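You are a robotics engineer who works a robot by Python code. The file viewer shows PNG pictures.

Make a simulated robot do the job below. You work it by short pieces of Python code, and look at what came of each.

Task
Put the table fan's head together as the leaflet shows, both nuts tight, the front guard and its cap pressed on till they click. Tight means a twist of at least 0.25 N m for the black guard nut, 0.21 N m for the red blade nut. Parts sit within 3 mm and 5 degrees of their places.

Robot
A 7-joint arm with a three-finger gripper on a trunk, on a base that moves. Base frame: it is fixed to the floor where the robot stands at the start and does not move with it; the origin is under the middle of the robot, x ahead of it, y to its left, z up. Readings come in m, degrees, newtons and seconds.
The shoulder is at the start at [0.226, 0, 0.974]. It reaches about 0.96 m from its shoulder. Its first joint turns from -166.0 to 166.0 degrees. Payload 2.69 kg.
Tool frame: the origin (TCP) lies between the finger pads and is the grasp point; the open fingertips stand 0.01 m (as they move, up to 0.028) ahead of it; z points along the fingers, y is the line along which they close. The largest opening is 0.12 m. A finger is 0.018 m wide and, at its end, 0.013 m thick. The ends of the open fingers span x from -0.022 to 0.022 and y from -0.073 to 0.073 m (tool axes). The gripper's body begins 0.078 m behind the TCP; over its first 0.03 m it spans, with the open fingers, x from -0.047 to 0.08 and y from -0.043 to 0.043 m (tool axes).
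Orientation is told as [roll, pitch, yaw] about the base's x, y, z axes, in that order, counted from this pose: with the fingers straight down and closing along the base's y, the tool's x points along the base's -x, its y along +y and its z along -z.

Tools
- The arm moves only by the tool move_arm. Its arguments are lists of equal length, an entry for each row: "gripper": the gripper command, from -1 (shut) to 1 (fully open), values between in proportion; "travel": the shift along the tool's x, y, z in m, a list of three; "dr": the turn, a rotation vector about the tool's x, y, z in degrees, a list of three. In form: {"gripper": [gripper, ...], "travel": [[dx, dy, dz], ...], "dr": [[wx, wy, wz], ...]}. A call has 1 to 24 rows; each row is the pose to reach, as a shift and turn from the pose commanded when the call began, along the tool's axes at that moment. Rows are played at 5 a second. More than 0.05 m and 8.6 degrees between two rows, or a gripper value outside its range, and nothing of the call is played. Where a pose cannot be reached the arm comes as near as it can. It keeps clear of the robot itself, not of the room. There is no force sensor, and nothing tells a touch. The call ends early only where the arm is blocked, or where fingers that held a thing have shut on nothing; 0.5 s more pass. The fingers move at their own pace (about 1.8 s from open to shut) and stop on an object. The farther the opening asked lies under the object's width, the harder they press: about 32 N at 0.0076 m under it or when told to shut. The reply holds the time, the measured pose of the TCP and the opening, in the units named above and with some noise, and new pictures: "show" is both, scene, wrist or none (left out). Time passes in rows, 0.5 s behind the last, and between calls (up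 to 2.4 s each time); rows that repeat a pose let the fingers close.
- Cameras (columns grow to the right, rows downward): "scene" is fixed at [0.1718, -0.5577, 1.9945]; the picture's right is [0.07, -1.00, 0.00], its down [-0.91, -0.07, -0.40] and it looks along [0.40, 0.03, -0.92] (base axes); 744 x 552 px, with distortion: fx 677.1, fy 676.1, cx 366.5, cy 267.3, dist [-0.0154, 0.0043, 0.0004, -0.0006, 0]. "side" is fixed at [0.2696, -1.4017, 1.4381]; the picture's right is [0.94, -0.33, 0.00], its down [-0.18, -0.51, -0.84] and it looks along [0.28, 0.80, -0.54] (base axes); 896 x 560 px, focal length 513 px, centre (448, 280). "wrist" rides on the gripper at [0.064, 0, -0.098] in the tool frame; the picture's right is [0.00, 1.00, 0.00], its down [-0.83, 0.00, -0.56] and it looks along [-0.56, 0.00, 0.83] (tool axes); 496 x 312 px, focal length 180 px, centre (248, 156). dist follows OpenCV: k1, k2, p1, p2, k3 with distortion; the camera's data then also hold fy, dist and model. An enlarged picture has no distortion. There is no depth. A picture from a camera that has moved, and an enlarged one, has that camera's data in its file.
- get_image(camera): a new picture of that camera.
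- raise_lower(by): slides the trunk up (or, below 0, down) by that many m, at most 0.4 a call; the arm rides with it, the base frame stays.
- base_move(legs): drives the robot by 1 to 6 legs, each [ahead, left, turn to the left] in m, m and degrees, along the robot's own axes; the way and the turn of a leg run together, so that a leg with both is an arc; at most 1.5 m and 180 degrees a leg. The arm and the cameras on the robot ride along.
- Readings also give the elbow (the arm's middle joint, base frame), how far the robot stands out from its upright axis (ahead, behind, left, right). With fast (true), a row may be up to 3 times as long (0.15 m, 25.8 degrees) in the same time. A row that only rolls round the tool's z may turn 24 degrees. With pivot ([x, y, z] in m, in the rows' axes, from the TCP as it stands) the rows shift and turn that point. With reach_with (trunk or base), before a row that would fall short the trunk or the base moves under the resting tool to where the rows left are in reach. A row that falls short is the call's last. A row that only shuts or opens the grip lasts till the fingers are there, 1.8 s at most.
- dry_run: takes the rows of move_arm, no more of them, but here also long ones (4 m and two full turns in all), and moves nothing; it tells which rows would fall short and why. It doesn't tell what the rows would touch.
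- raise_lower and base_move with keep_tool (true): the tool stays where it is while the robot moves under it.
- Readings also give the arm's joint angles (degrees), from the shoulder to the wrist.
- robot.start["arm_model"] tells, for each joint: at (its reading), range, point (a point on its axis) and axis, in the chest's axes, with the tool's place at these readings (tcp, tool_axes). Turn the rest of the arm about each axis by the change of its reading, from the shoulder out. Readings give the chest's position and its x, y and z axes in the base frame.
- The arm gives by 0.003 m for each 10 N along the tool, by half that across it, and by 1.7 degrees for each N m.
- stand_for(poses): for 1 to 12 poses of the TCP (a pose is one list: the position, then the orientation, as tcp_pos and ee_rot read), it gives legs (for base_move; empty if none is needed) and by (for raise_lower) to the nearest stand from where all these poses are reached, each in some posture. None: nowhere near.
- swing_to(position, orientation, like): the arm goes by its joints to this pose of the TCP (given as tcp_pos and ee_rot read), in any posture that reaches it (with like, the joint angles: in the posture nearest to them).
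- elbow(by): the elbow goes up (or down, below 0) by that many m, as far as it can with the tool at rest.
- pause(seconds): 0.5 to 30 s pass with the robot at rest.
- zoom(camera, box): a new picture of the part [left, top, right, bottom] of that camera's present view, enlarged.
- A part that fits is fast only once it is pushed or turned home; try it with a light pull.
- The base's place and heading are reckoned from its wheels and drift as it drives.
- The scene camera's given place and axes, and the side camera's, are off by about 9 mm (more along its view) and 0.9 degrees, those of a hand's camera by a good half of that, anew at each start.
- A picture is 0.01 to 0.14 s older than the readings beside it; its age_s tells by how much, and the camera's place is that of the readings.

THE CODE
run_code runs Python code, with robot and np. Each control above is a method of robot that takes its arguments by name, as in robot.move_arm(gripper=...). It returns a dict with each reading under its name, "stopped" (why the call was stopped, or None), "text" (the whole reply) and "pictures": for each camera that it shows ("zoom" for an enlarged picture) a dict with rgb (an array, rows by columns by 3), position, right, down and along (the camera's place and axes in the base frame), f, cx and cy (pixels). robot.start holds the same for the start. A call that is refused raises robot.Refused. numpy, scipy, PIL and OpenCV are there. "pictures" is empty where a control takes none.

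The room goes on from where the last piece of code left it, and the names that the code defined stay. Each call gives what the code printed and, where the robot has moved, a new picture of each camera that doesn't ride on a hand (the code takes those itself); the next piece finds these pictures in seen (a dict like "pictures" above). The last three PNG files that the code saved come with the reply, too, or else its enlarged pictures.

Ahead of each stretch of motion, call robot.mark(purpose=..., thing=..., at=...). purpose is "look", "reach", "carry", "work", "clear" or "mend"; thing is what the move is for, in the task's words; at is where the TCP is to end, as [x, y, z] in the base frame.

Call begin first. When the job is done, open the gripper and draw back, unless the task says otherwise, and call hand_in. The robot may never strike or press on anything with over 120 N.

Request:
begin()

```text
The code runs in /workdir/runs/start0.
time_s: 0.0
tcp_pos: [0.2701, -0.2991, 1.1351]
ee_rot: [0.0, -0.1, -0.1]
grip_width: 0.12
joint angles: [12.0, 123.4, 46.1, 104.2, 41.7, 115.2, 38.6]
elbow: [0.4998, -0.082, 1.1907]
trunk travel left (down, up): [-0.551, 0.062]
robot x, y, heading: [0.0027, 0.004, 0.1]
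stands out: [0.577, 0.306, 0.306, 0.381]
chest position: [0.126, -0.0009, 0.9743]
chest axes: [[1.0, 0.0, 0.0], [0.0, 1.0, 0.0], [0.0, 0.0, 1.0]]
at 0 s; pictures: scene, side
```

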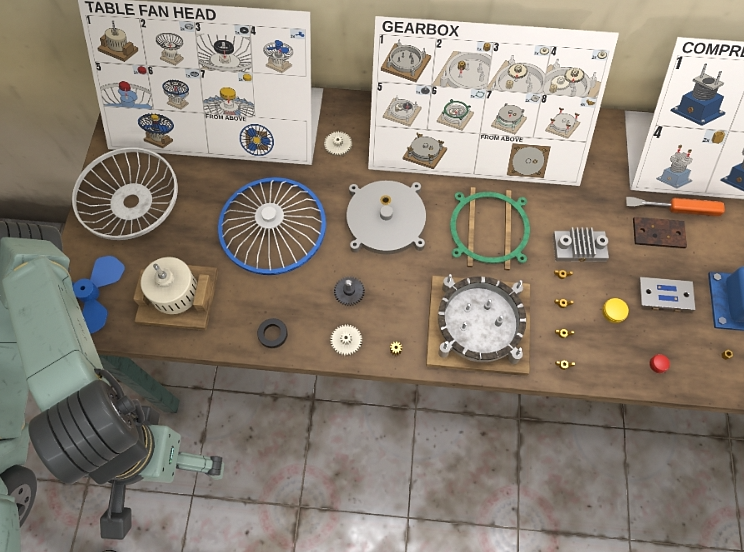

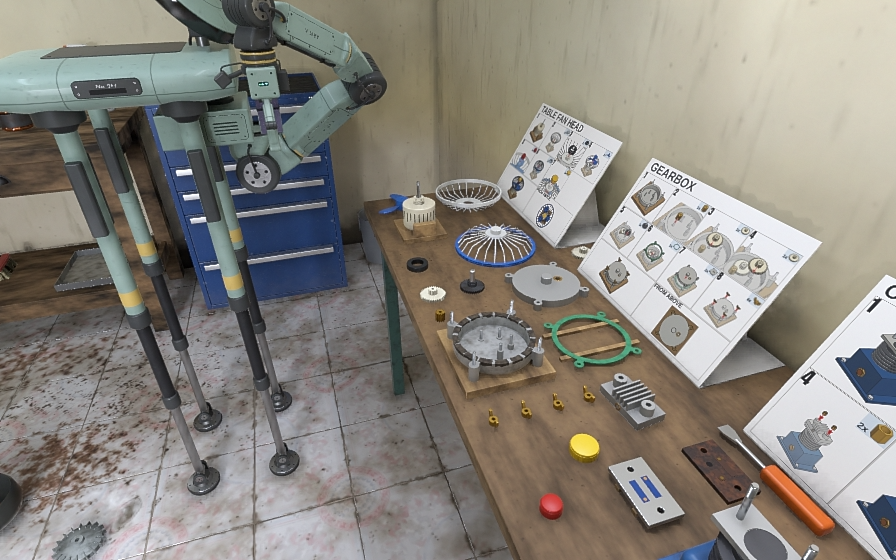

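```python
print(robot.start.keys())
print(robot.start['text'])
print(robot.start['arm_model'])
from PIL import Image
def zoom(cam, box, name=None):
    r = robot.zoom(camera=cam, box=box)
    p = r['pictures']['zoom']
    if name: Image.fromarray(p['rgb']).save(name)
    return p
p=zoom('scene',[75,0,325,170],'a.png')
print({k:v for k,v in p.items() if k!='rgb'}, p['rgb'].shape)
p=zoom('scene',[80,10,200,110],'b.png')
p=zoom('scene',[190,15,310,115],'c.png')
for c,p in robot.start['pictures'].items(): print(c,{k:v for k,v in p.items() if k!='rgb'})
```

```text
dict_keys(['stopped', 'text', 'time_s', 'tcp_pos', 'ee_rot', 'grip_width', 'joint angles', 'elbow', 'trunk travel left (down, up)', 'robot x, y, heading', 'stands out', 'chest position', 'chest axes', 'pictures', 'arm_model'])
time_s: 0.0
tcp_pos: [0.2701, -0.2991, 1.1351]
ee_rot: [0.0, -0.1, -0.1]
grip_width: 0.12
joint angles: [12.0, 123.4, 46.1, 104.2, 41.7, 115.2, 38.6]
elbow: [0.4998, -0.082, 1.1907]
trunk travel left (down, up): [-0.551, 0.062]
robot x, y, heading: [0.0027, 0.004, 0.1]
stands out: [0.577, 0.306, 0.306, 0.381]
chest position: [0.126, -0.0009, 0.9743]
chest axes: [[1.0, 0.0, 0.0], [0.0, 1.0, 0.0], [0.0, 0.0, 1.0]]
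{'at': [11.98, 123.42, 46.13, 104.23, 41.67, 115.16, 38.56], 'range': [[-164.0, 164.0], [-66.0, 124.0], [-147.0, 147.0], [2.0, 147.0], [-164.0, 164.0], [-115.0, 115.0], [-172.0, 172.0]], 'point': [[0.1, 0.0, 0.1], [0.1, 0.0, 0.0], [0.1882, -0.0187, 0.0595], [0.3755, -0.0845, 0.2187], [0.3173, -0.1608, 0.2915], [0.1441, -0.2989, 0.3956], [0.1441, -0.2989, 0.3256]], 'axis': [[0.0, 0.0, -1.0], [-0.2076, -0.9782, 0.0], [0.8165, -0.1733, 0.5507], [0.2446, -0.7603, -0.6017], [-0.7077, -0.5642, 0.4253], [0.6234, -0.7819, -0.0001], [-0.0002, 0.0, -1.0]], 'slides': [False, False, False, False, False, False, False], 'tcp': [0.1441, -0.2989, 0.1602], 'tool_axes': [[-1.0, 0.0, 0.0002], [0.0, 1.0, 0.0], [-0.0002, 0.0, -1.0]]}
{'position': array([ 0.1718, -0.5577,  1.9945]), 'right': array([ 0.0738, -0.9973,  0.    ]), 'down': array([-0.9131, -0.0676, -0.4021]), 'along': array([ 0.401 ,  0.0297, -0.9156]), 'f': 2005.8, 'cx': 866.9, 'cy': 818.6, 'age_s': 0.029} (552, 744, 3)
scene {'position': array([ 0.1718, -0.5577,  1.9945]), 'right': array([ 0.0738, -0.9973,  0.    ]), 'down': array([-0.9131, -0.0676, -0.4021]), 'along': array([ 0.401 ,  0.0297, -0.9156]), 'f': 677.1, 'cx': 366.5, 'cy': 267.3, 'fy': 676.1, 'dist': array([-0.0154,  0.0043,  0.0004, -0.0006,  0.    ]), 'model': 'radial', 'age_s': 0.029}
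wrist {'position': array([ 0.2066, -0.2999,  1.2337]), 'right': array([-0.0031,  1.    , -0.0011]), 'down': array([0.8318, 0.0032, 0.5551]), 'along': array([ 0.5551,  0.0009, -0.8318]), 'f': 179.6, 'cx': 248.0, 'cy': 156.0, 'age_s': 0.019}
side {'position': array([ 0.2696, -1.4017,  1.4381]), 'right': array([ 0.9449, -0.3273,  0.    ]), 'down': array([-0.1752, -0.506 , -0.8446]), 'along': array([ 0.2764,  0.7981, -0.5355]), 'f': 512.7, 'cx': 448.0, 'cy': 280.0, 'age_s': 0.049}
at 0 s; pictures: a.png, b.png, c.png
```

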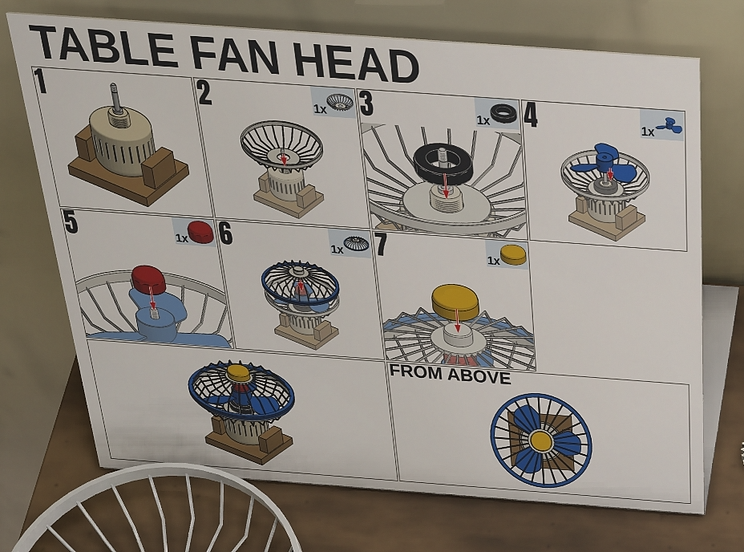

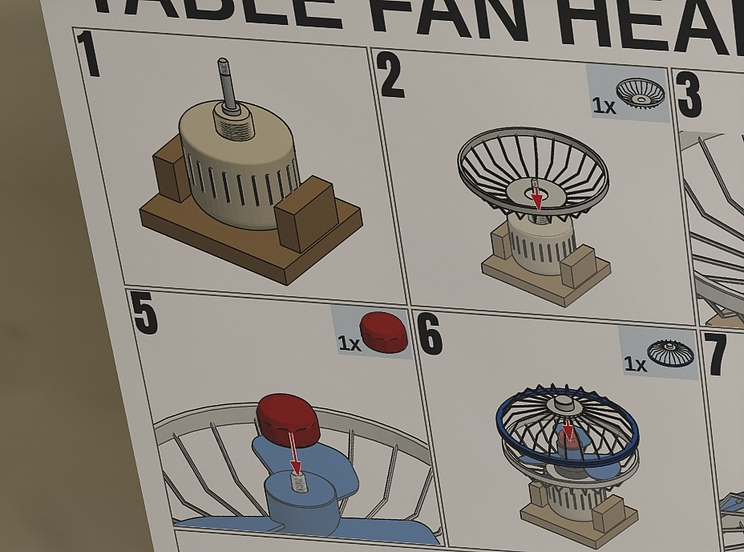

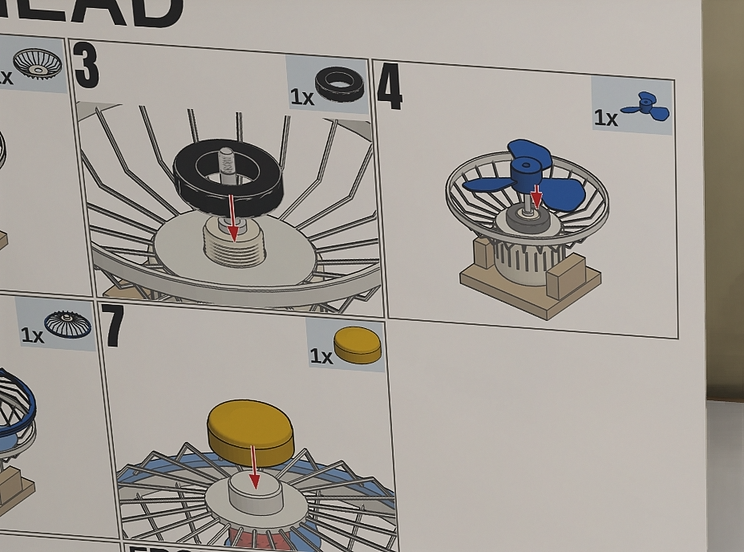

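```python
p=zoom('scene',[90,15,145,66],'a.png')
p=zoom('scene',[250,28,305,75],'b.png')
p=zoom('scene',[97,62,152,110],'c.png')
```

```text
at 0 s; pictures: a.png, b.png, c.png
```

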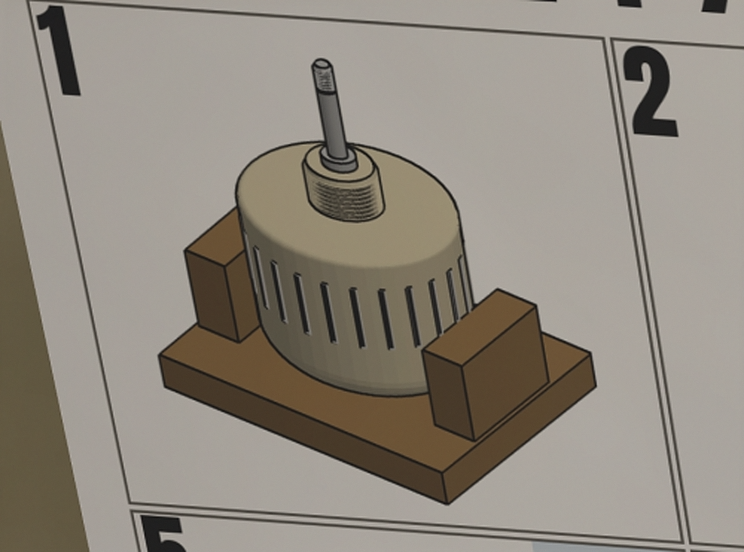

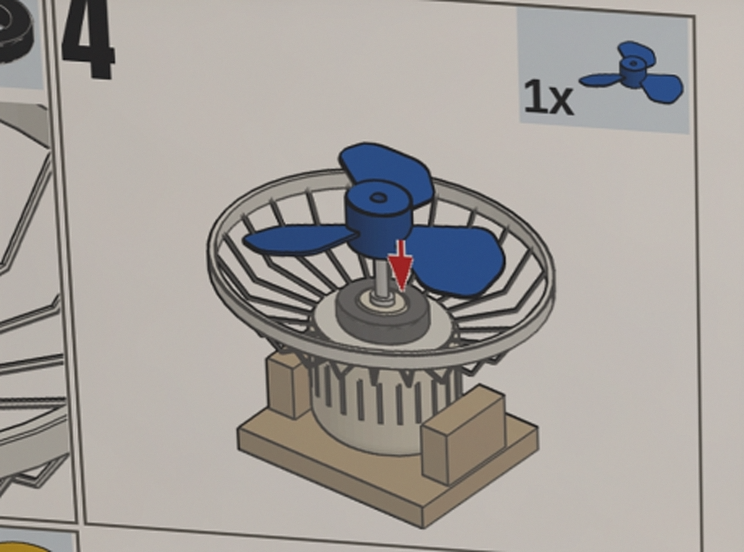

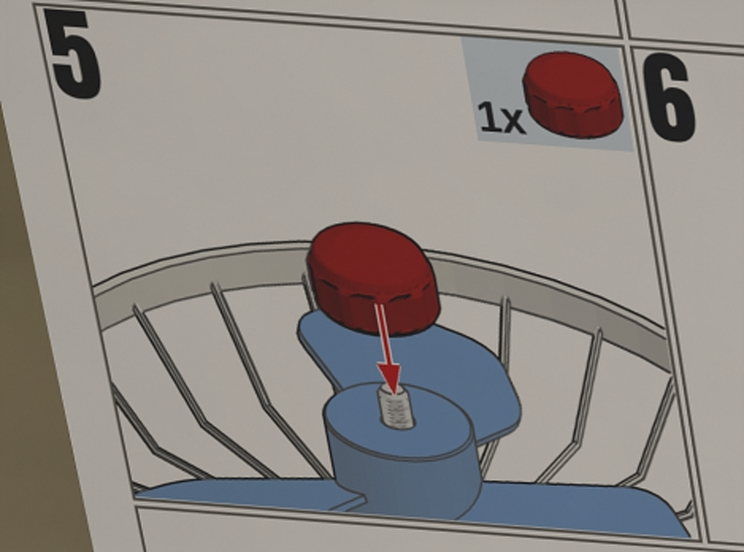

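```python
p=zoom('scene',[110,240,234,332],'a.png')
p=zoom('scene',[60,145,190,245],'b.png')
p=zoom('scene',[205,175,340,278],'c.png')
```

```text
at 0 s; pictures: a.png, b.png, c.png
```

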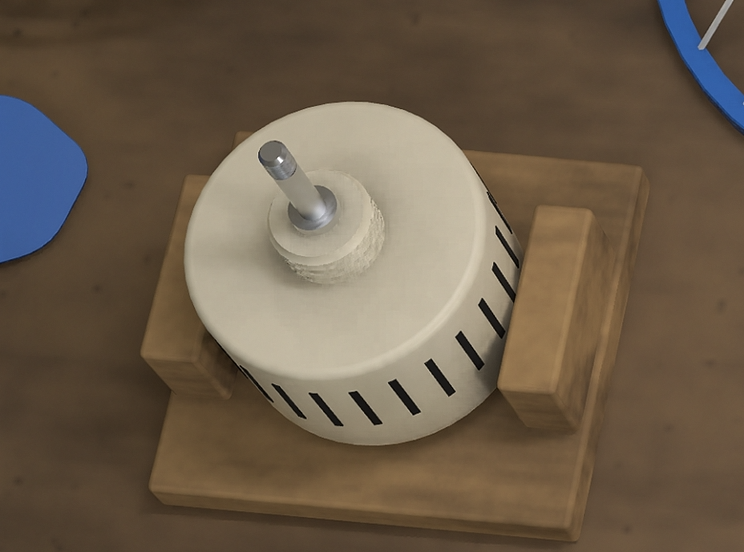

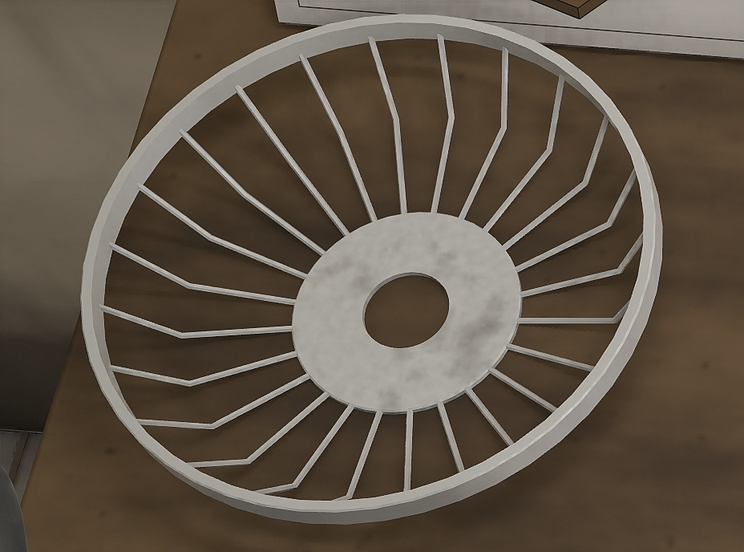

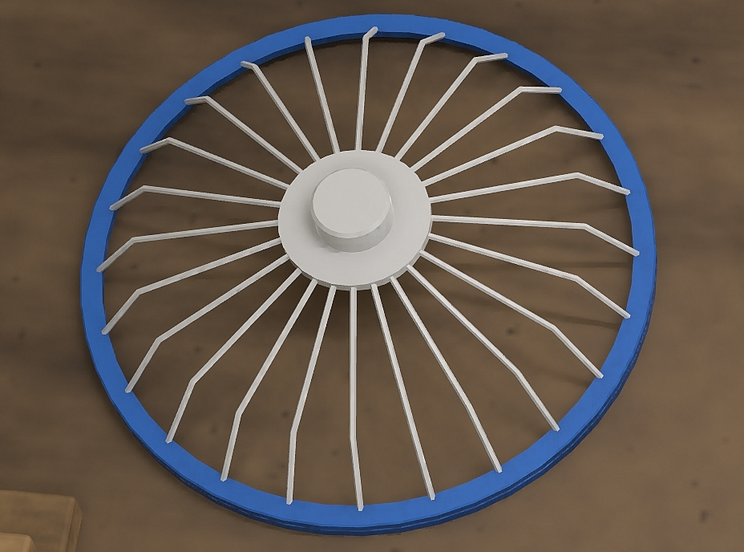

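```python
p=zoom('side',[365,170,475,245],'a.png')
p=zoom('side',[425,165,550,275],'b.png')
p=zoom('side',[510,420,640,530],'c.png')
```

```text
at 0 s; pictures: a.png, b.png, c.png
```

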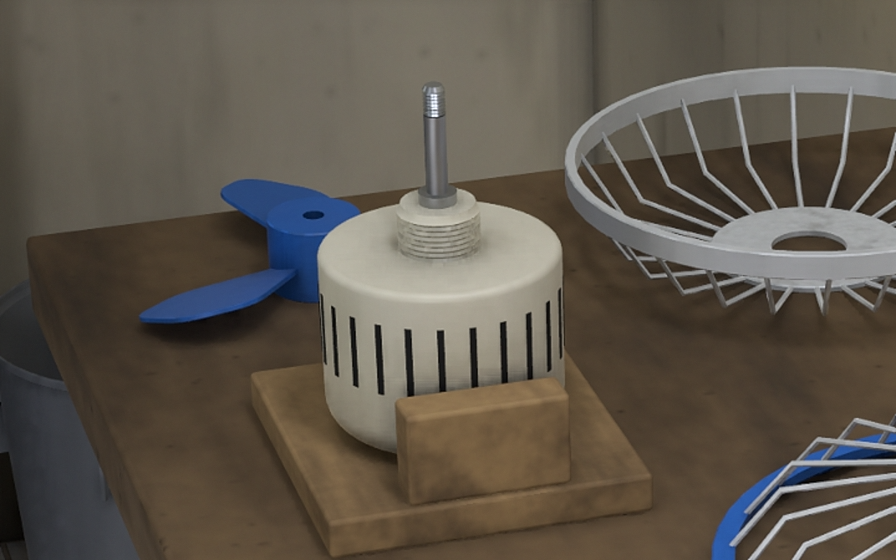

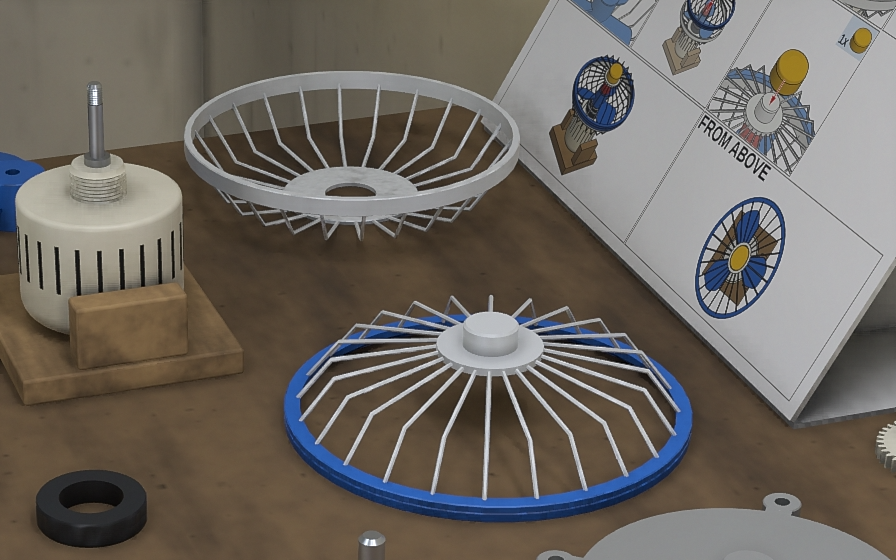

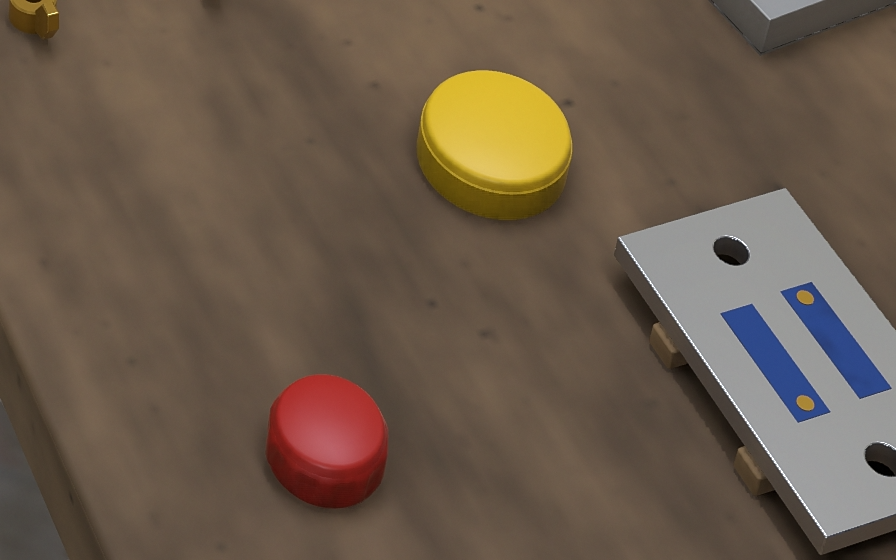

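```python
p=zoom('side',[205,30,325,150],'a.png')
p=zoom('scene',[90,410,240,545],'b.png')
r=robot.get_image(camera='wrist'); Image.fromarray(r['pictures']['wrist']['rgb']).resize((992,624),Image.LANCZOS).save('c.png')
```

```text
at 0 s; pictures: a.png, b.png, c.png
```

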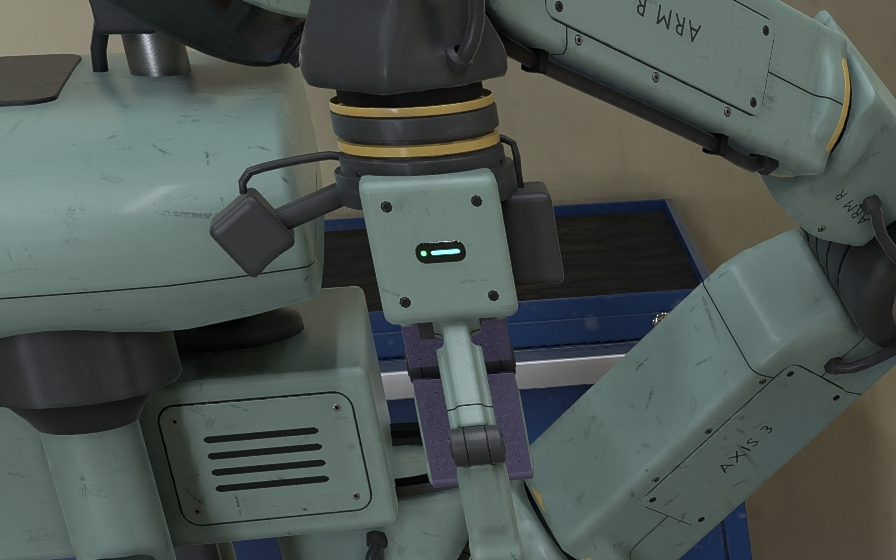

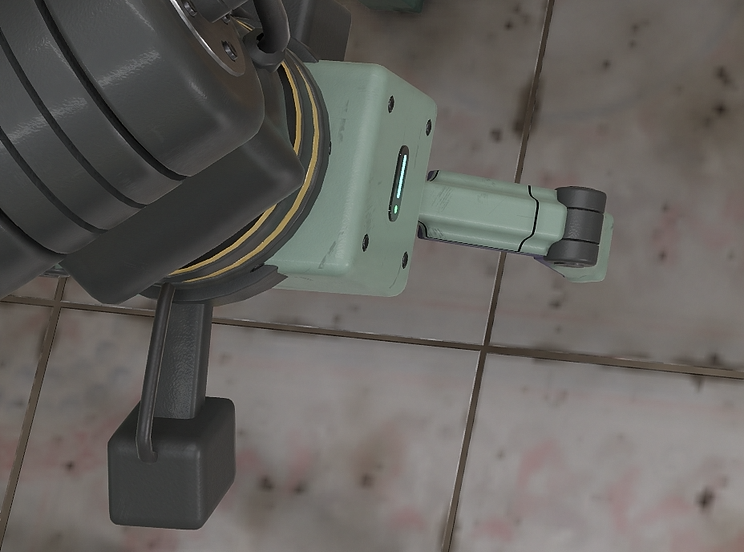

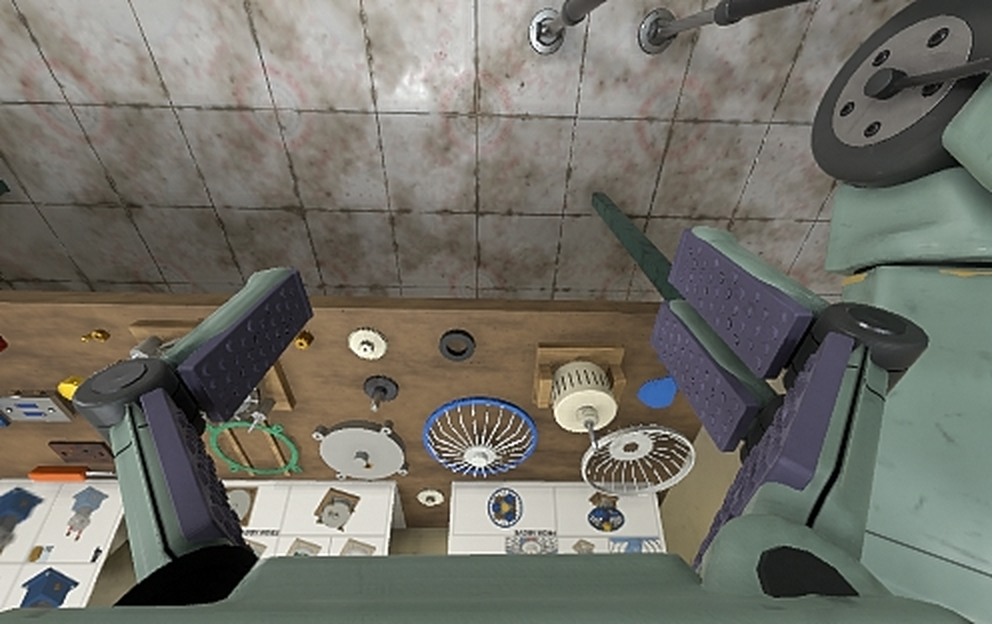

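```python
import cv2
from scipy.spatial.transform import Rotation as Rot
from scipy.optimize import least_squares
S0=robot.start['pictures']
def Rcam(p): return np.stack([p['right'],p['down'],p['along']],1)
def norm_xy(p,u,v):
    if 'dist' in p and p.get('dist') is not None:
        K=np.array([[p['f'],0,p['cx']],[0,p['fy'],p['cy']],[0,0,1]])
        return cv2.undistortPoints(np.array([[[u,v]]],float),K,np.array(p['dist']))[0,0]
    return np.array([(u-p['cx'])/p['f'],(v-p['cy'])/p['f']])
def ray(p,u,v):
    x,y=norm_xy(p,u,v); d=Rcam(p)@np.array([x,y,1.]); return np.array(p['position']),d/np.linalg.norm(d)
def tri(rays):
    A=np.zeros((3,3));b=np.zeros(3)
    for o,d in rays:
        M=np.eye(3)-np.outer(d,d);A+=M;b+=M@o
    X=np.linalg.solve(A,b)
    return X,[np.linalg.norm(np.cross(X-o,d)) for o,d in rays]
pts={'shaft':((155.6,266),(418,181.5)),'rear':((131,200),(468.5,202)),'front':((269,212),(496,228)),'black':((272,332),(417,262)),'red':((660,363),(551.5,503)),'yellow':((616,309),(584.5,445)),'blade':((83,289),(402.5,199))}
for k,(a,b) in pts.items():
    X,e=tri([ray(S0['scene'],*a),ray(S0['side'],*b)]);print(k,X.round(4),np.round(e,4))
```

```text
shaft [ 0.6141 -0.1618  0.9318] [0.001 0.001]
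rear [ 0.8125 -0.0299  0.7906] [0.0005 0.0005]
front [ 0.7744 -0.3251  0.8472] [0.0017 0.0017]
black [ 0.5511 -0.3551  0.8044] [0.0009 0.0009]
red [ 0.5355 -1.0546  0.826 ] [0.0008 0.0008]
yellow [ 0.6319 -0.9839  0.8233] [0.0028 0.0028]
blade [0.6094 0.0106 0.8113] [0.0032 0.0032]
at 0 s; pictures: none, as the robot has not moved
```

```python
import time
t=time.time()
for i in range(4):
    r=robot.get_image(camera='wrist');p=r['pictures']['wrist']
    print({k:v for k,v in r.items() if k not in('pictures','text')},p['position'],p['right'],p['along'])
print(time.time()-t); t=time.time()
p=zoom('wrist',[310,100,420,230],'a.png');print({k:v for k,v in p.items() if k!='rgb'}, p['rgb'].shape)
p=zoom('wrist',[70,120,170,220],'b.png');print({k:v for k,v in p.items() if k!='rgb'}, p['rgb'].shape)
p=zoom('wrist',[255,165,355,250],'c.png');print({k:v for k,v in p.items() if k!='rgb'}, p['rgb'].shape)
print(time.time()-t)
```

```text
{'stopped': None, 'taken': ''} [ 0.2066 -0.2999  1.2337] [-0.0031  1.     -0.0011] [ 0.5551  0.0009 -0.8318]
{'stopped': None, 'taken': ''} [ 0.2066 -0.2999  1.2337] [-0.0031  1.     -0.0011] [ 0.5551  0.0009 -0.8318]
{'stopped': None, 'taken': ''} [ 0.2066 -0.2999  1.2337] [-0.0031  1.     -0.0011] [ 0.5551  0.0009 -0.8318]
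{'stopped': None, 'taken': ''} [ 0.2066 -0.2999  1.2337] [-0.0031  1.     -0.0011] [ 0.5551  0.0009 -0.8318]
1.5709753036499023
{'position': array([ 0.2066, -0.2999,  1.2337]), 'right': array([-0.0031,  1.    , -0.0011]), 'down': array([0.8318, 0.0032, 0.5551]), 'along': array([ 0.5551,  0.0009, -0.8318]), 'f': 431.0, 'cx': -32.8, 'cy': 134.4, 'age_s': 0.019} (312, 496, 3)
{'position': array([ 0.2066, -0.2999,  1.2337]), 'right': array([-0.0031,  1.    , -0.0011]), 'down': array([0.8318, 0.0032, 0.5551]), 'along': array([ 0.5551,  0.0009, -0.8318]), 'f': 560.2, 'cx': 647.4, 'cy': 112.3, 'age_s': 0.019} (312, 496, 3)
{'position': array([ 0.2066, -0.2999,  1.2337]), 'right': array([-0.0031,  1.    , -0.0011]), 'down': array([0.8318, 0.0032, 0.5551]), 'along': array([ 0.5551,  0.0009, -0.8318]), 'f': 659.1, 'cx': 38.8, 'cy': -33.0, 'age_s': 0.019} (312, 496, 3)
1.156386375427246
at 0 s; pictures: a.png, b.png, c.png
```

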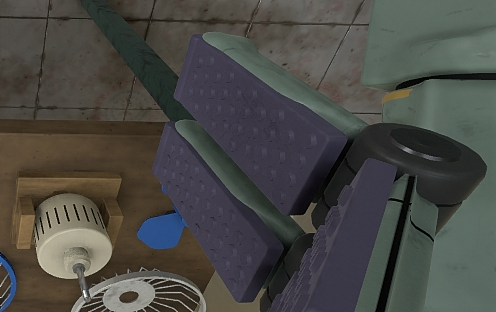

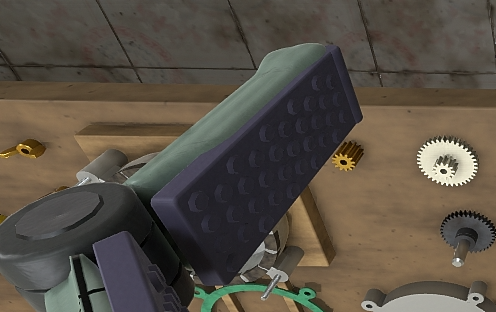

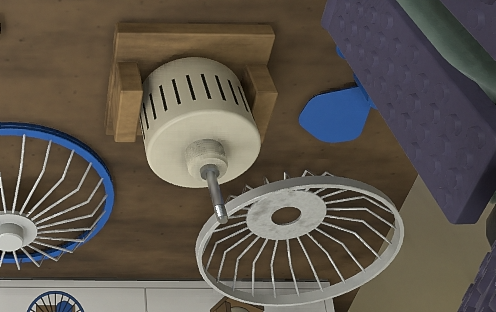

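```python
import pickle, os
CAM={'scene':(744,552,677.1,366.5,267.3),'side':(896,560,512.7,448.,280.),'wrist':(496,312,179.6,248.,156.)}
def mosaic(cam,s,box=None):
    W,H,f,cx,cy=CAM[cam]
    if box is None: box=[0,0,W,H]
    l,t,r_,b=box
    ow,oh=int(round((r_-l)*s)),int(round((b-t)*s))
    F=f*s;CX=(cx-l)*s;CY=(cy-t)*s
    tw,th=W/s,H/s
    nx=max(1,int(np.ceil((r_-l-tw)/(tw*0.9)-1e-9))+1);ny=max(1,int(np.ceil((b-t-th)/(th*0.9)-1e-9))+1)
    xs=np.linspace(l,r_-tw,nx) if nx>1 else [np.clip((l+r_-tw)/2,0,W-tw)]
    ys=np.linspace(t,b-th,ny) if ny>1 else [np.clip((t+b-th)/2,0,H-th)]
    acc=np.zeros((oh,ow,3),np.float32);wt=np.zeros((oh,ow),np.float32)
    w0=np.minimum.outer(np.minimum(np.arange(H)+1,H-np.arange(H)),np.minimum(np.arange(W)+1,W-np.arange(W))).astype(np.float32)
    w0=np.minimum(w0,30)
    for y in ys:
        for x in xs:
            p=robot.zoom(camera=cam,box=[float(x),float(y),float(min(W,x+tw)),float(min(H,y+th))])['pictures']['zoom']
            k=F/p['f']
            M=np.array([[k,0,k*(0.5-p['cx'])+CX-0.5],[0,k,k*(0.5-p['cy'])+CY-0.5]])
            im=cv2.warpAffine(p['rgb'].astype(np.float32),M,(ow,oh),flags=cv2.INTER_CUBIC,borderMode=cv2.BORDER_REPLICATE)
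            w=cv2.warpAffine(w0,M,(ow,oh))
            ov=(w>2)&(wt>2)
            if ov.sum()>200:
                g=(acc[ov]/wt[ov][:,None]).mean()/max(1,im[ov].mean()); im*=np.clip(g,0.6,1.6)
            acc+=im*w[...,None];wt+=w
    out=np.clip(acc/np.maximum(wt,1e-6)[...,None],0,255).astype(np.uint8)
    return dict(rgb=out,f=F,cx=CX,cy=CY,cam=cam,position=p['position'],right=p['right'],down=p['down'],along=p['along'])
def save(im,name,maxw=1400):
    if isinstance(im,dict): im=im['rgb']
    I=Image.fromarray(im)
    if I.width>maxw: I=I.resize((maxw,int(I.height*maxw/I.width)),Image.LANCZOS)
    I.save(name)
t=time.time()
V={}
V['scene0']=mosaic('scene',4,[40,0,744,420])
V['side0']=mosaic('side',5,[190,20,830,560])
V['w0']=mosaic('wrist',5)
print(time.time()-t)
save(V['scene0'],'a.png');save(V['side0'],'b.png');save(V['w0'],'c.png')
```

```text
77.5898540019989
at 0 s; pictures: a.png, b.png, c.png
```

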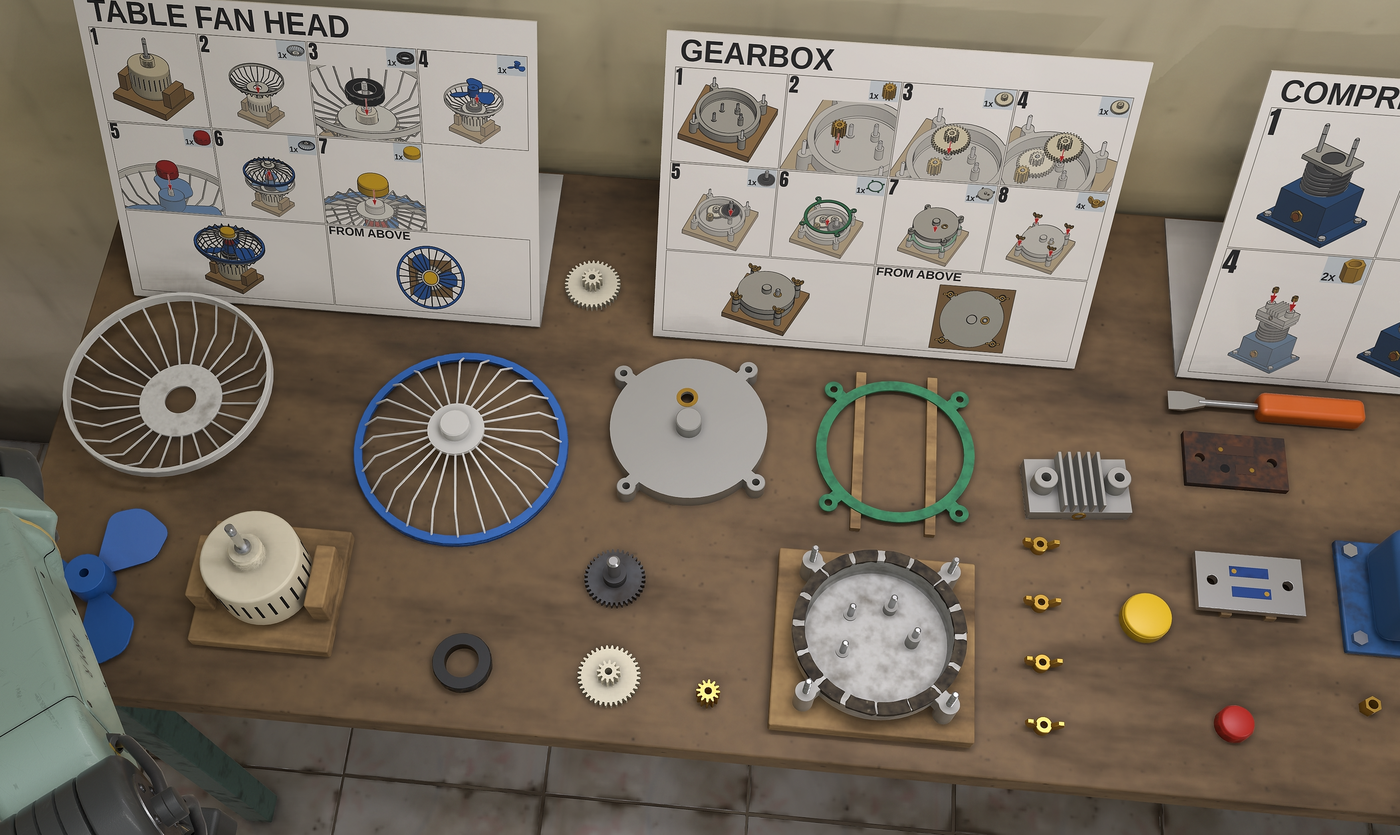

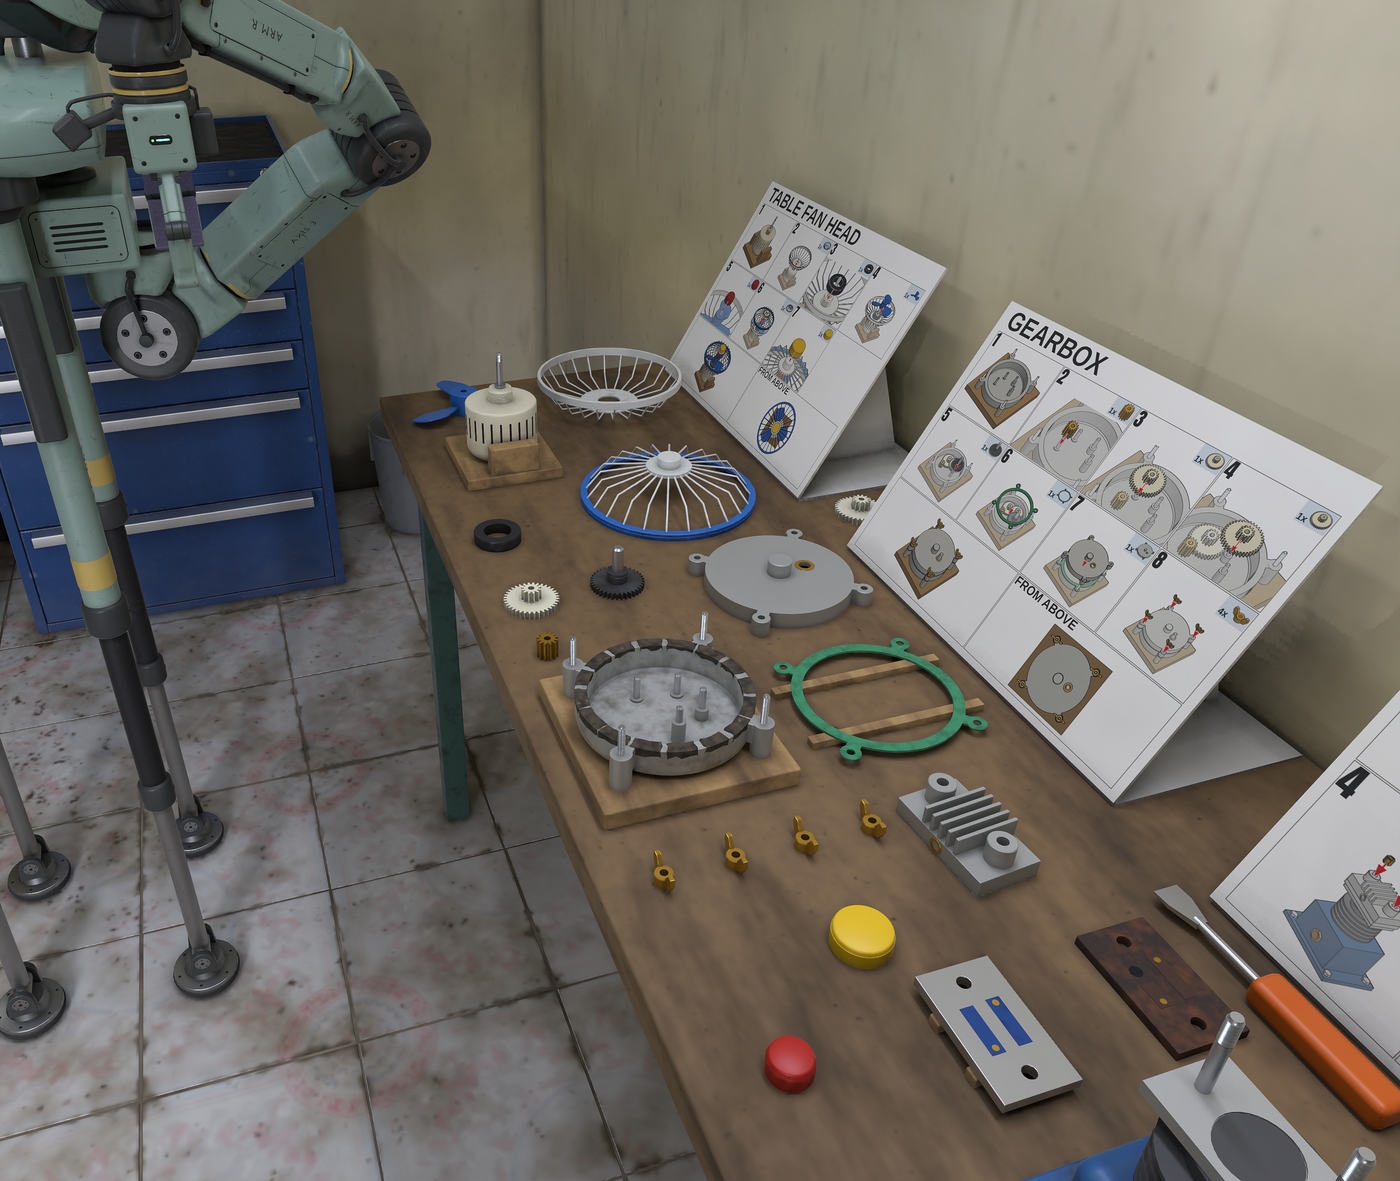

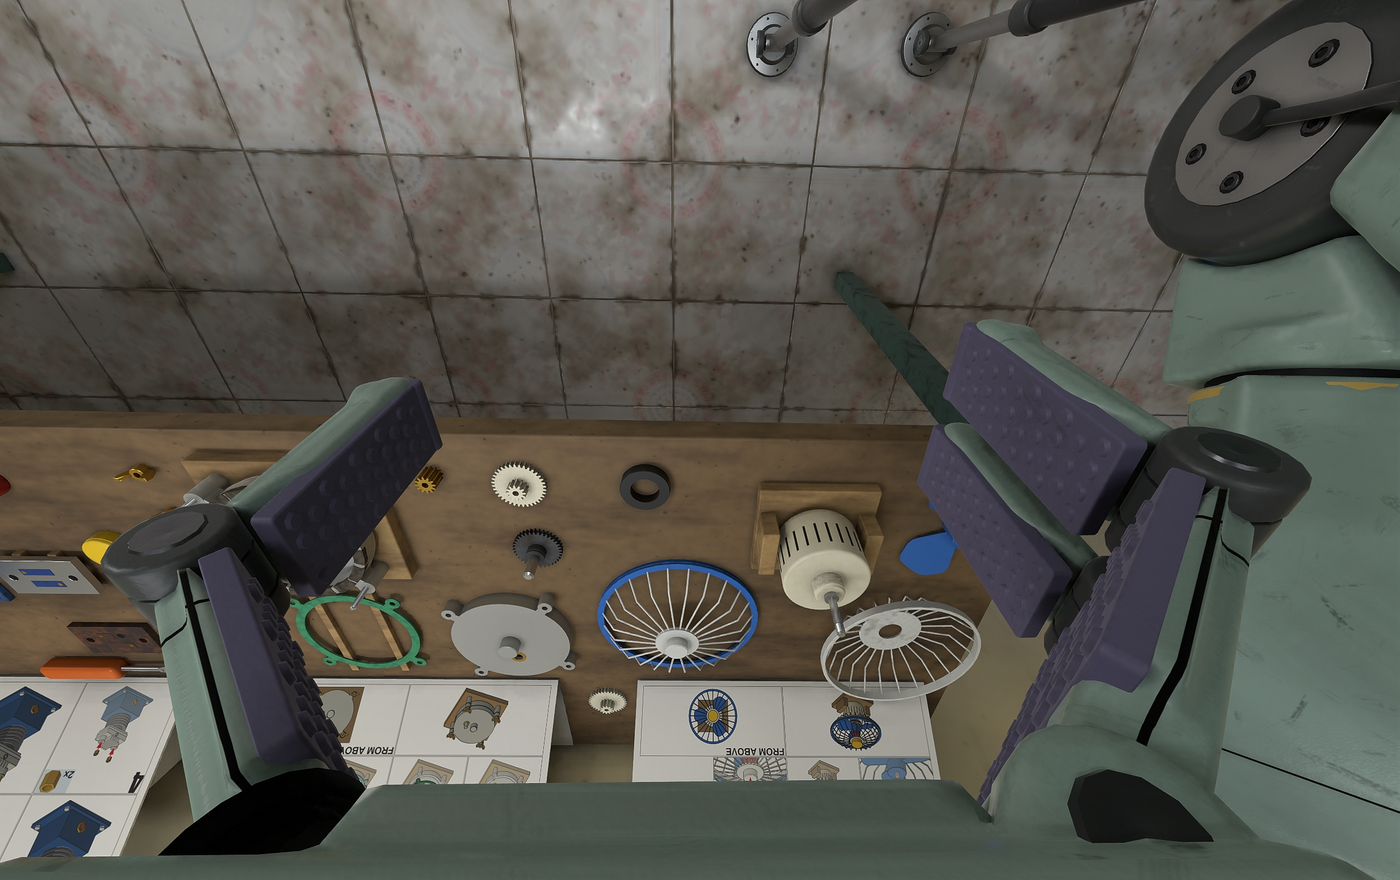

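```python
CAL={'scene':np.zeros(6),'side':np.zeros(6),'wrist':np.zeros(6)}
BASE={0:np.zeros(3)}
def orth(R):
    u,s,vt=np.linalg.svd(R);return u@vt
def rv(v): return Rot.from_rotvec(v).as_matrix()
def campose(v,cal=None,dv=None,base=None):
    if 'R0' not in v: v['R0']=orth(Rcam(v))
    c=(CAL if cal is None else cal)[v['cam']]
    R=v['R0'];p=np.array(v['position'],float)
    p=p+R@c[:3];R=R@rv(c[3:])
    d=v.get('dv') if dv is None else dv
    if d is not None:
        Rd=rv(d[3:]);tc=v['tcp']
        p=tc+Rd@(p-tc)+d[:3];R=Rd@R
    return p,R
def proj(v,X,pose=None):
    p,R=campose(v) if pose is None else pose
    Y=(np.asarray(X,float)-p)@R
    return np.stack([v['f']*Y[...,0]/Y[...,2]+v['cx'],v['f']*Y[...,1]/Y[...,2]+v['cy']],-1)
def vray(v,u,w):
    p,R=campose(v);d=R@np.array([(u-v['cx'])/v['f'],(w-v['cy'])/v['f'],1]);return p,d/np.linalg.norm(d)
def onz(v,u,w,z):
    o,d=vray(v,u,w);return o+d*(z-o[2])/d[2]
V['w0']['tcp']=np.array(robot.start['tcp_pos']);V['w0']['dv']=np.zeros(6)
man=[((229,530),(499,355),(840,634)),((180,398.5),(608,399.5),(889,631)),((454,423),(668,456),(676,651)),((461,659),(497,530.5),(644,489)),((688,419),(779,559),(508,646)),((612,563),(617,548),(528,575)),((539,326),(799,497),(638,681)),((654,335),(848,546),(558,680)),((1074,367),(1113,802),None),((667,30),(1013,302),None),((1153,63),(1383,486),None),((1212,580),(963,982.5),(76,577)),((1287,586),(1029,1072),(3,577)),((1043.5,724),(664,872),(136,473)),((1147,615),(862,929),None),((1236,721),(790,1055),None),((1177,375),(1211,897),None)]
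names=['scene0','side0','w0']
TR=[]
for i,m in enumerate(man):
    TR.append(dict(obs={n:np.array(q)*V[n]['rgb'].shape[1]/1400 for n,q in zip(names,m) if q is not None},sig=2.5,plane='table' if i in(6,7,8,16) else None))
PL={'table':0.795,'floor':0.0}
from scipy.sparse import lil_matrix
def BA(TR,verbose=True):
    vn=sorted({n for t in TR for n in t['obs']});wv=[n for n in vn if V[n]['cam']=='wrist']
    X0=np.array([tri([vray(V[n],*q) for n,q in t['obs'].items()])[0] if t['plane'] is None else np.mean([onz(V[n],*q,PL[t['plane']]) for n,q in t['obs'].items()],0) for t in TR])
    x0=np.concatenate([CAL['scene'],CAL['side'],CAL['wrist'],[PL['table'],PL['floor']]]+[V[n]['dv'] for n in wv]+[X0.ravel()])
    nc=20+6*len(wv)
    O={n:(np.array([i for i,t in enumerate(TR) if n in t['obs']]),np.array([t['obs'][n] for t in TR if n in t['obs']]),np.array([t['sig'] for t in TR if n in t['obs']])) for n in vn}
    it=np.array([i for i,t in enumerate(TR) if t['plane']=='table'],int);ifl=np.array([i for i,t in enumerate(TR) if t['plane']=='floor'],int)
    d=np.pi/180
    pr=np.concatenate([[.006,.006,.01,.6*d,.6*d,.6*d]]*2+[[.003,.003,.004,.35*d,.35*d,.35*d],[10,.002]]+[V[n].get('prior',[.0004]*3+[.1*d]*3) for n in wv])
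    def res(x,parts=False):
        cal={'scene':x[:6],'side':x[6:12],'wrist':x[12:18]};X=x[nc:].reshape(-1,3);out=[];P={}
        for n in vn:
            dv=x[20+6*wv.index(n):26+6*wv.index(n)] if n in wv else None
            e=(proj(V[n],X[O[n][0]],campose(V[n],cal,dv))-O[n][1]);P[n]=e
            e=e/O[n][2][:,None]; nn=np.linalg.norm(e,axis=1,keepdims=True)+1e-9
            e=e*np.sqrt(4*np.log1p(nn**2/4))/nn
            out.append(e.ravel())
        if parts: return P
        out+= [(X[it,2]-x[18])/1e-4,(X[ifl,2]-x[19])/1e-4,x[:nc]/pr]
        return np.concatenate(out)
    import scipy.sparse as sp, scipy.sparse.linalg as spl
    ptidx=np.concatenate([np.repeat(O[n][0],2) for n in vn]+[it,ifl])
    x=x0.copy();lam=1e-6
    for k in range(40):
        r0=res(x);Jc=np.zeros((len(r0),nc))
        for j in range(nc):
            y=x.copy();y[j]+=1e-7;Jc[:,j]=(res(y)-r0)/1e-7
        rows=[];cols=[];vals=[]
        for a in range(3):
            y=x.copy();y[nc+a::3]+=1e-7;g=((res(y)-r0)/1e-7)[:len(ptidx)]
            rows.append(np.arange(len(ptidx)));cols.append(ptidx*3+a);vals.append(g)
        Jp=sp.csr_matrix((np.concatenate(vals),(np.concatenate(rows),np.concatenate(cols))),shape=(len(r0),len(x)-nc))
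        J=sp.hstack([sp.csr_matrix(Jc),Jp]).tocsc();Hh=(J.T@J).tocsc();g=J.T@r0
        for _ in range(12):
            dx=-spl.spsolve(Hh+lam*sp.diags(Hh.diagonal()+1e-6),g)
            c1=(res(x+dx)**2).sum()
            if c1<(r0**2).sum(): x=x+dx;lam=max(lam/10,1e-12);break
            lam*=10
        if (r0**2).sum()-c1<1e-3: break
    CAL['scene'],CAL['side'],CAL['wrist']=x[:6].copy(),x[6:12].copy(),x[12:18].copy();PL['table'],PL['floor']=x[18],x[19]
    for i,n in enumerate(wv): V[n]['dv']=x[20+6*i:26+6*i].copy()
    for t,X in zip(TR,x[nc:].reshape(-1,3)): t['X']=X
    if verbose:
        lu=spl.splu(Hh+1e-9*sp.eye(len(x)).tocsc());E=np.zeros((len(x),20));E[:20,:20]=np.eye(20);sd=np.sqrt(np.diag(lu.solve(E)[:20]))
        for i,c in enumerate(['scene','side','wrist']): print(c,(CAL[c][:3]*1e3).round(2),(CAL[c][3:]/d).round(3),'+-',(sd[6*i:6*i+3]*1e3).round(2),(sd[6*i+3:6*i+6]/d).round(3))
        print(PL,sd[18:20]);P=res(x,True)
        for n in vn: print(n,len(P[n]),'med px',np.median(np.linalg.norm(P[n],axis=1)).round(2), ((V[n]['dv'][:3]*1e3).round(2),(V[n]['dv'][3:]/d).round(2)) if n in wv else '')
BA(TR)
def ortho(v,O,ex,ey,nx,ny):
    i,j=np.meshgrid(np.arange(nx),np.arange(ny));X=np.array(O)+i[...,None]*np.array(ex)+j[...,None]*np.array(ey)
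    uv=(proj(v,X)-0.5).astype(np.float32);p,R=campose(v);uv[((X-p)@R[:,2])<0.01]=-100
    return cv2.remap(v['rgb'],uv[...,0],uv[...,1],cv2.INTER_LINEAR)
ims=[ortho(V[n],[1.1,0.3,0],[0,-.003,0],[-.003,0,0],560,400) for n in names]
save(np.vstack(ims),'a.png')
ims=[ortho(V[n],[1.05,0.15,PL['table']],[0,-.0012,0],[-.0012,0,0],1100,500) for n in names]
save(np.vstack(ims),'b.png')
```

```text
scene [ 2.5  -1.11 15.64] [-0.078 -0.256  0.149] +- [4.66 4.85 5.88] [0.286 0.236 0.24 ]
side [  0.28  -3.11 -11.46] [ 0.39  -0.247 -0.214] +- [4.68 4.61 7.37] [0.197 0.264 0.318]
wrist [ 1.02 -0.66 -0.72] [-0.107  0.129  0.238] +- [2.86 2.78 3.48] [0.291 0.245 0.216]
{'table': np.float64(0.814457023909323), 'floor': np.float64(0.0)} [0.00636651 0.002     ]
scene0 17 med px 1.27 
side0 17 med px 0.74 
w0 11 med px 1.7 (array([-0.01,  0.02, -0.  ]), array([ 0.02, -0.01, -0.01]))
at 0 s; pictures: a.png, b.png
```

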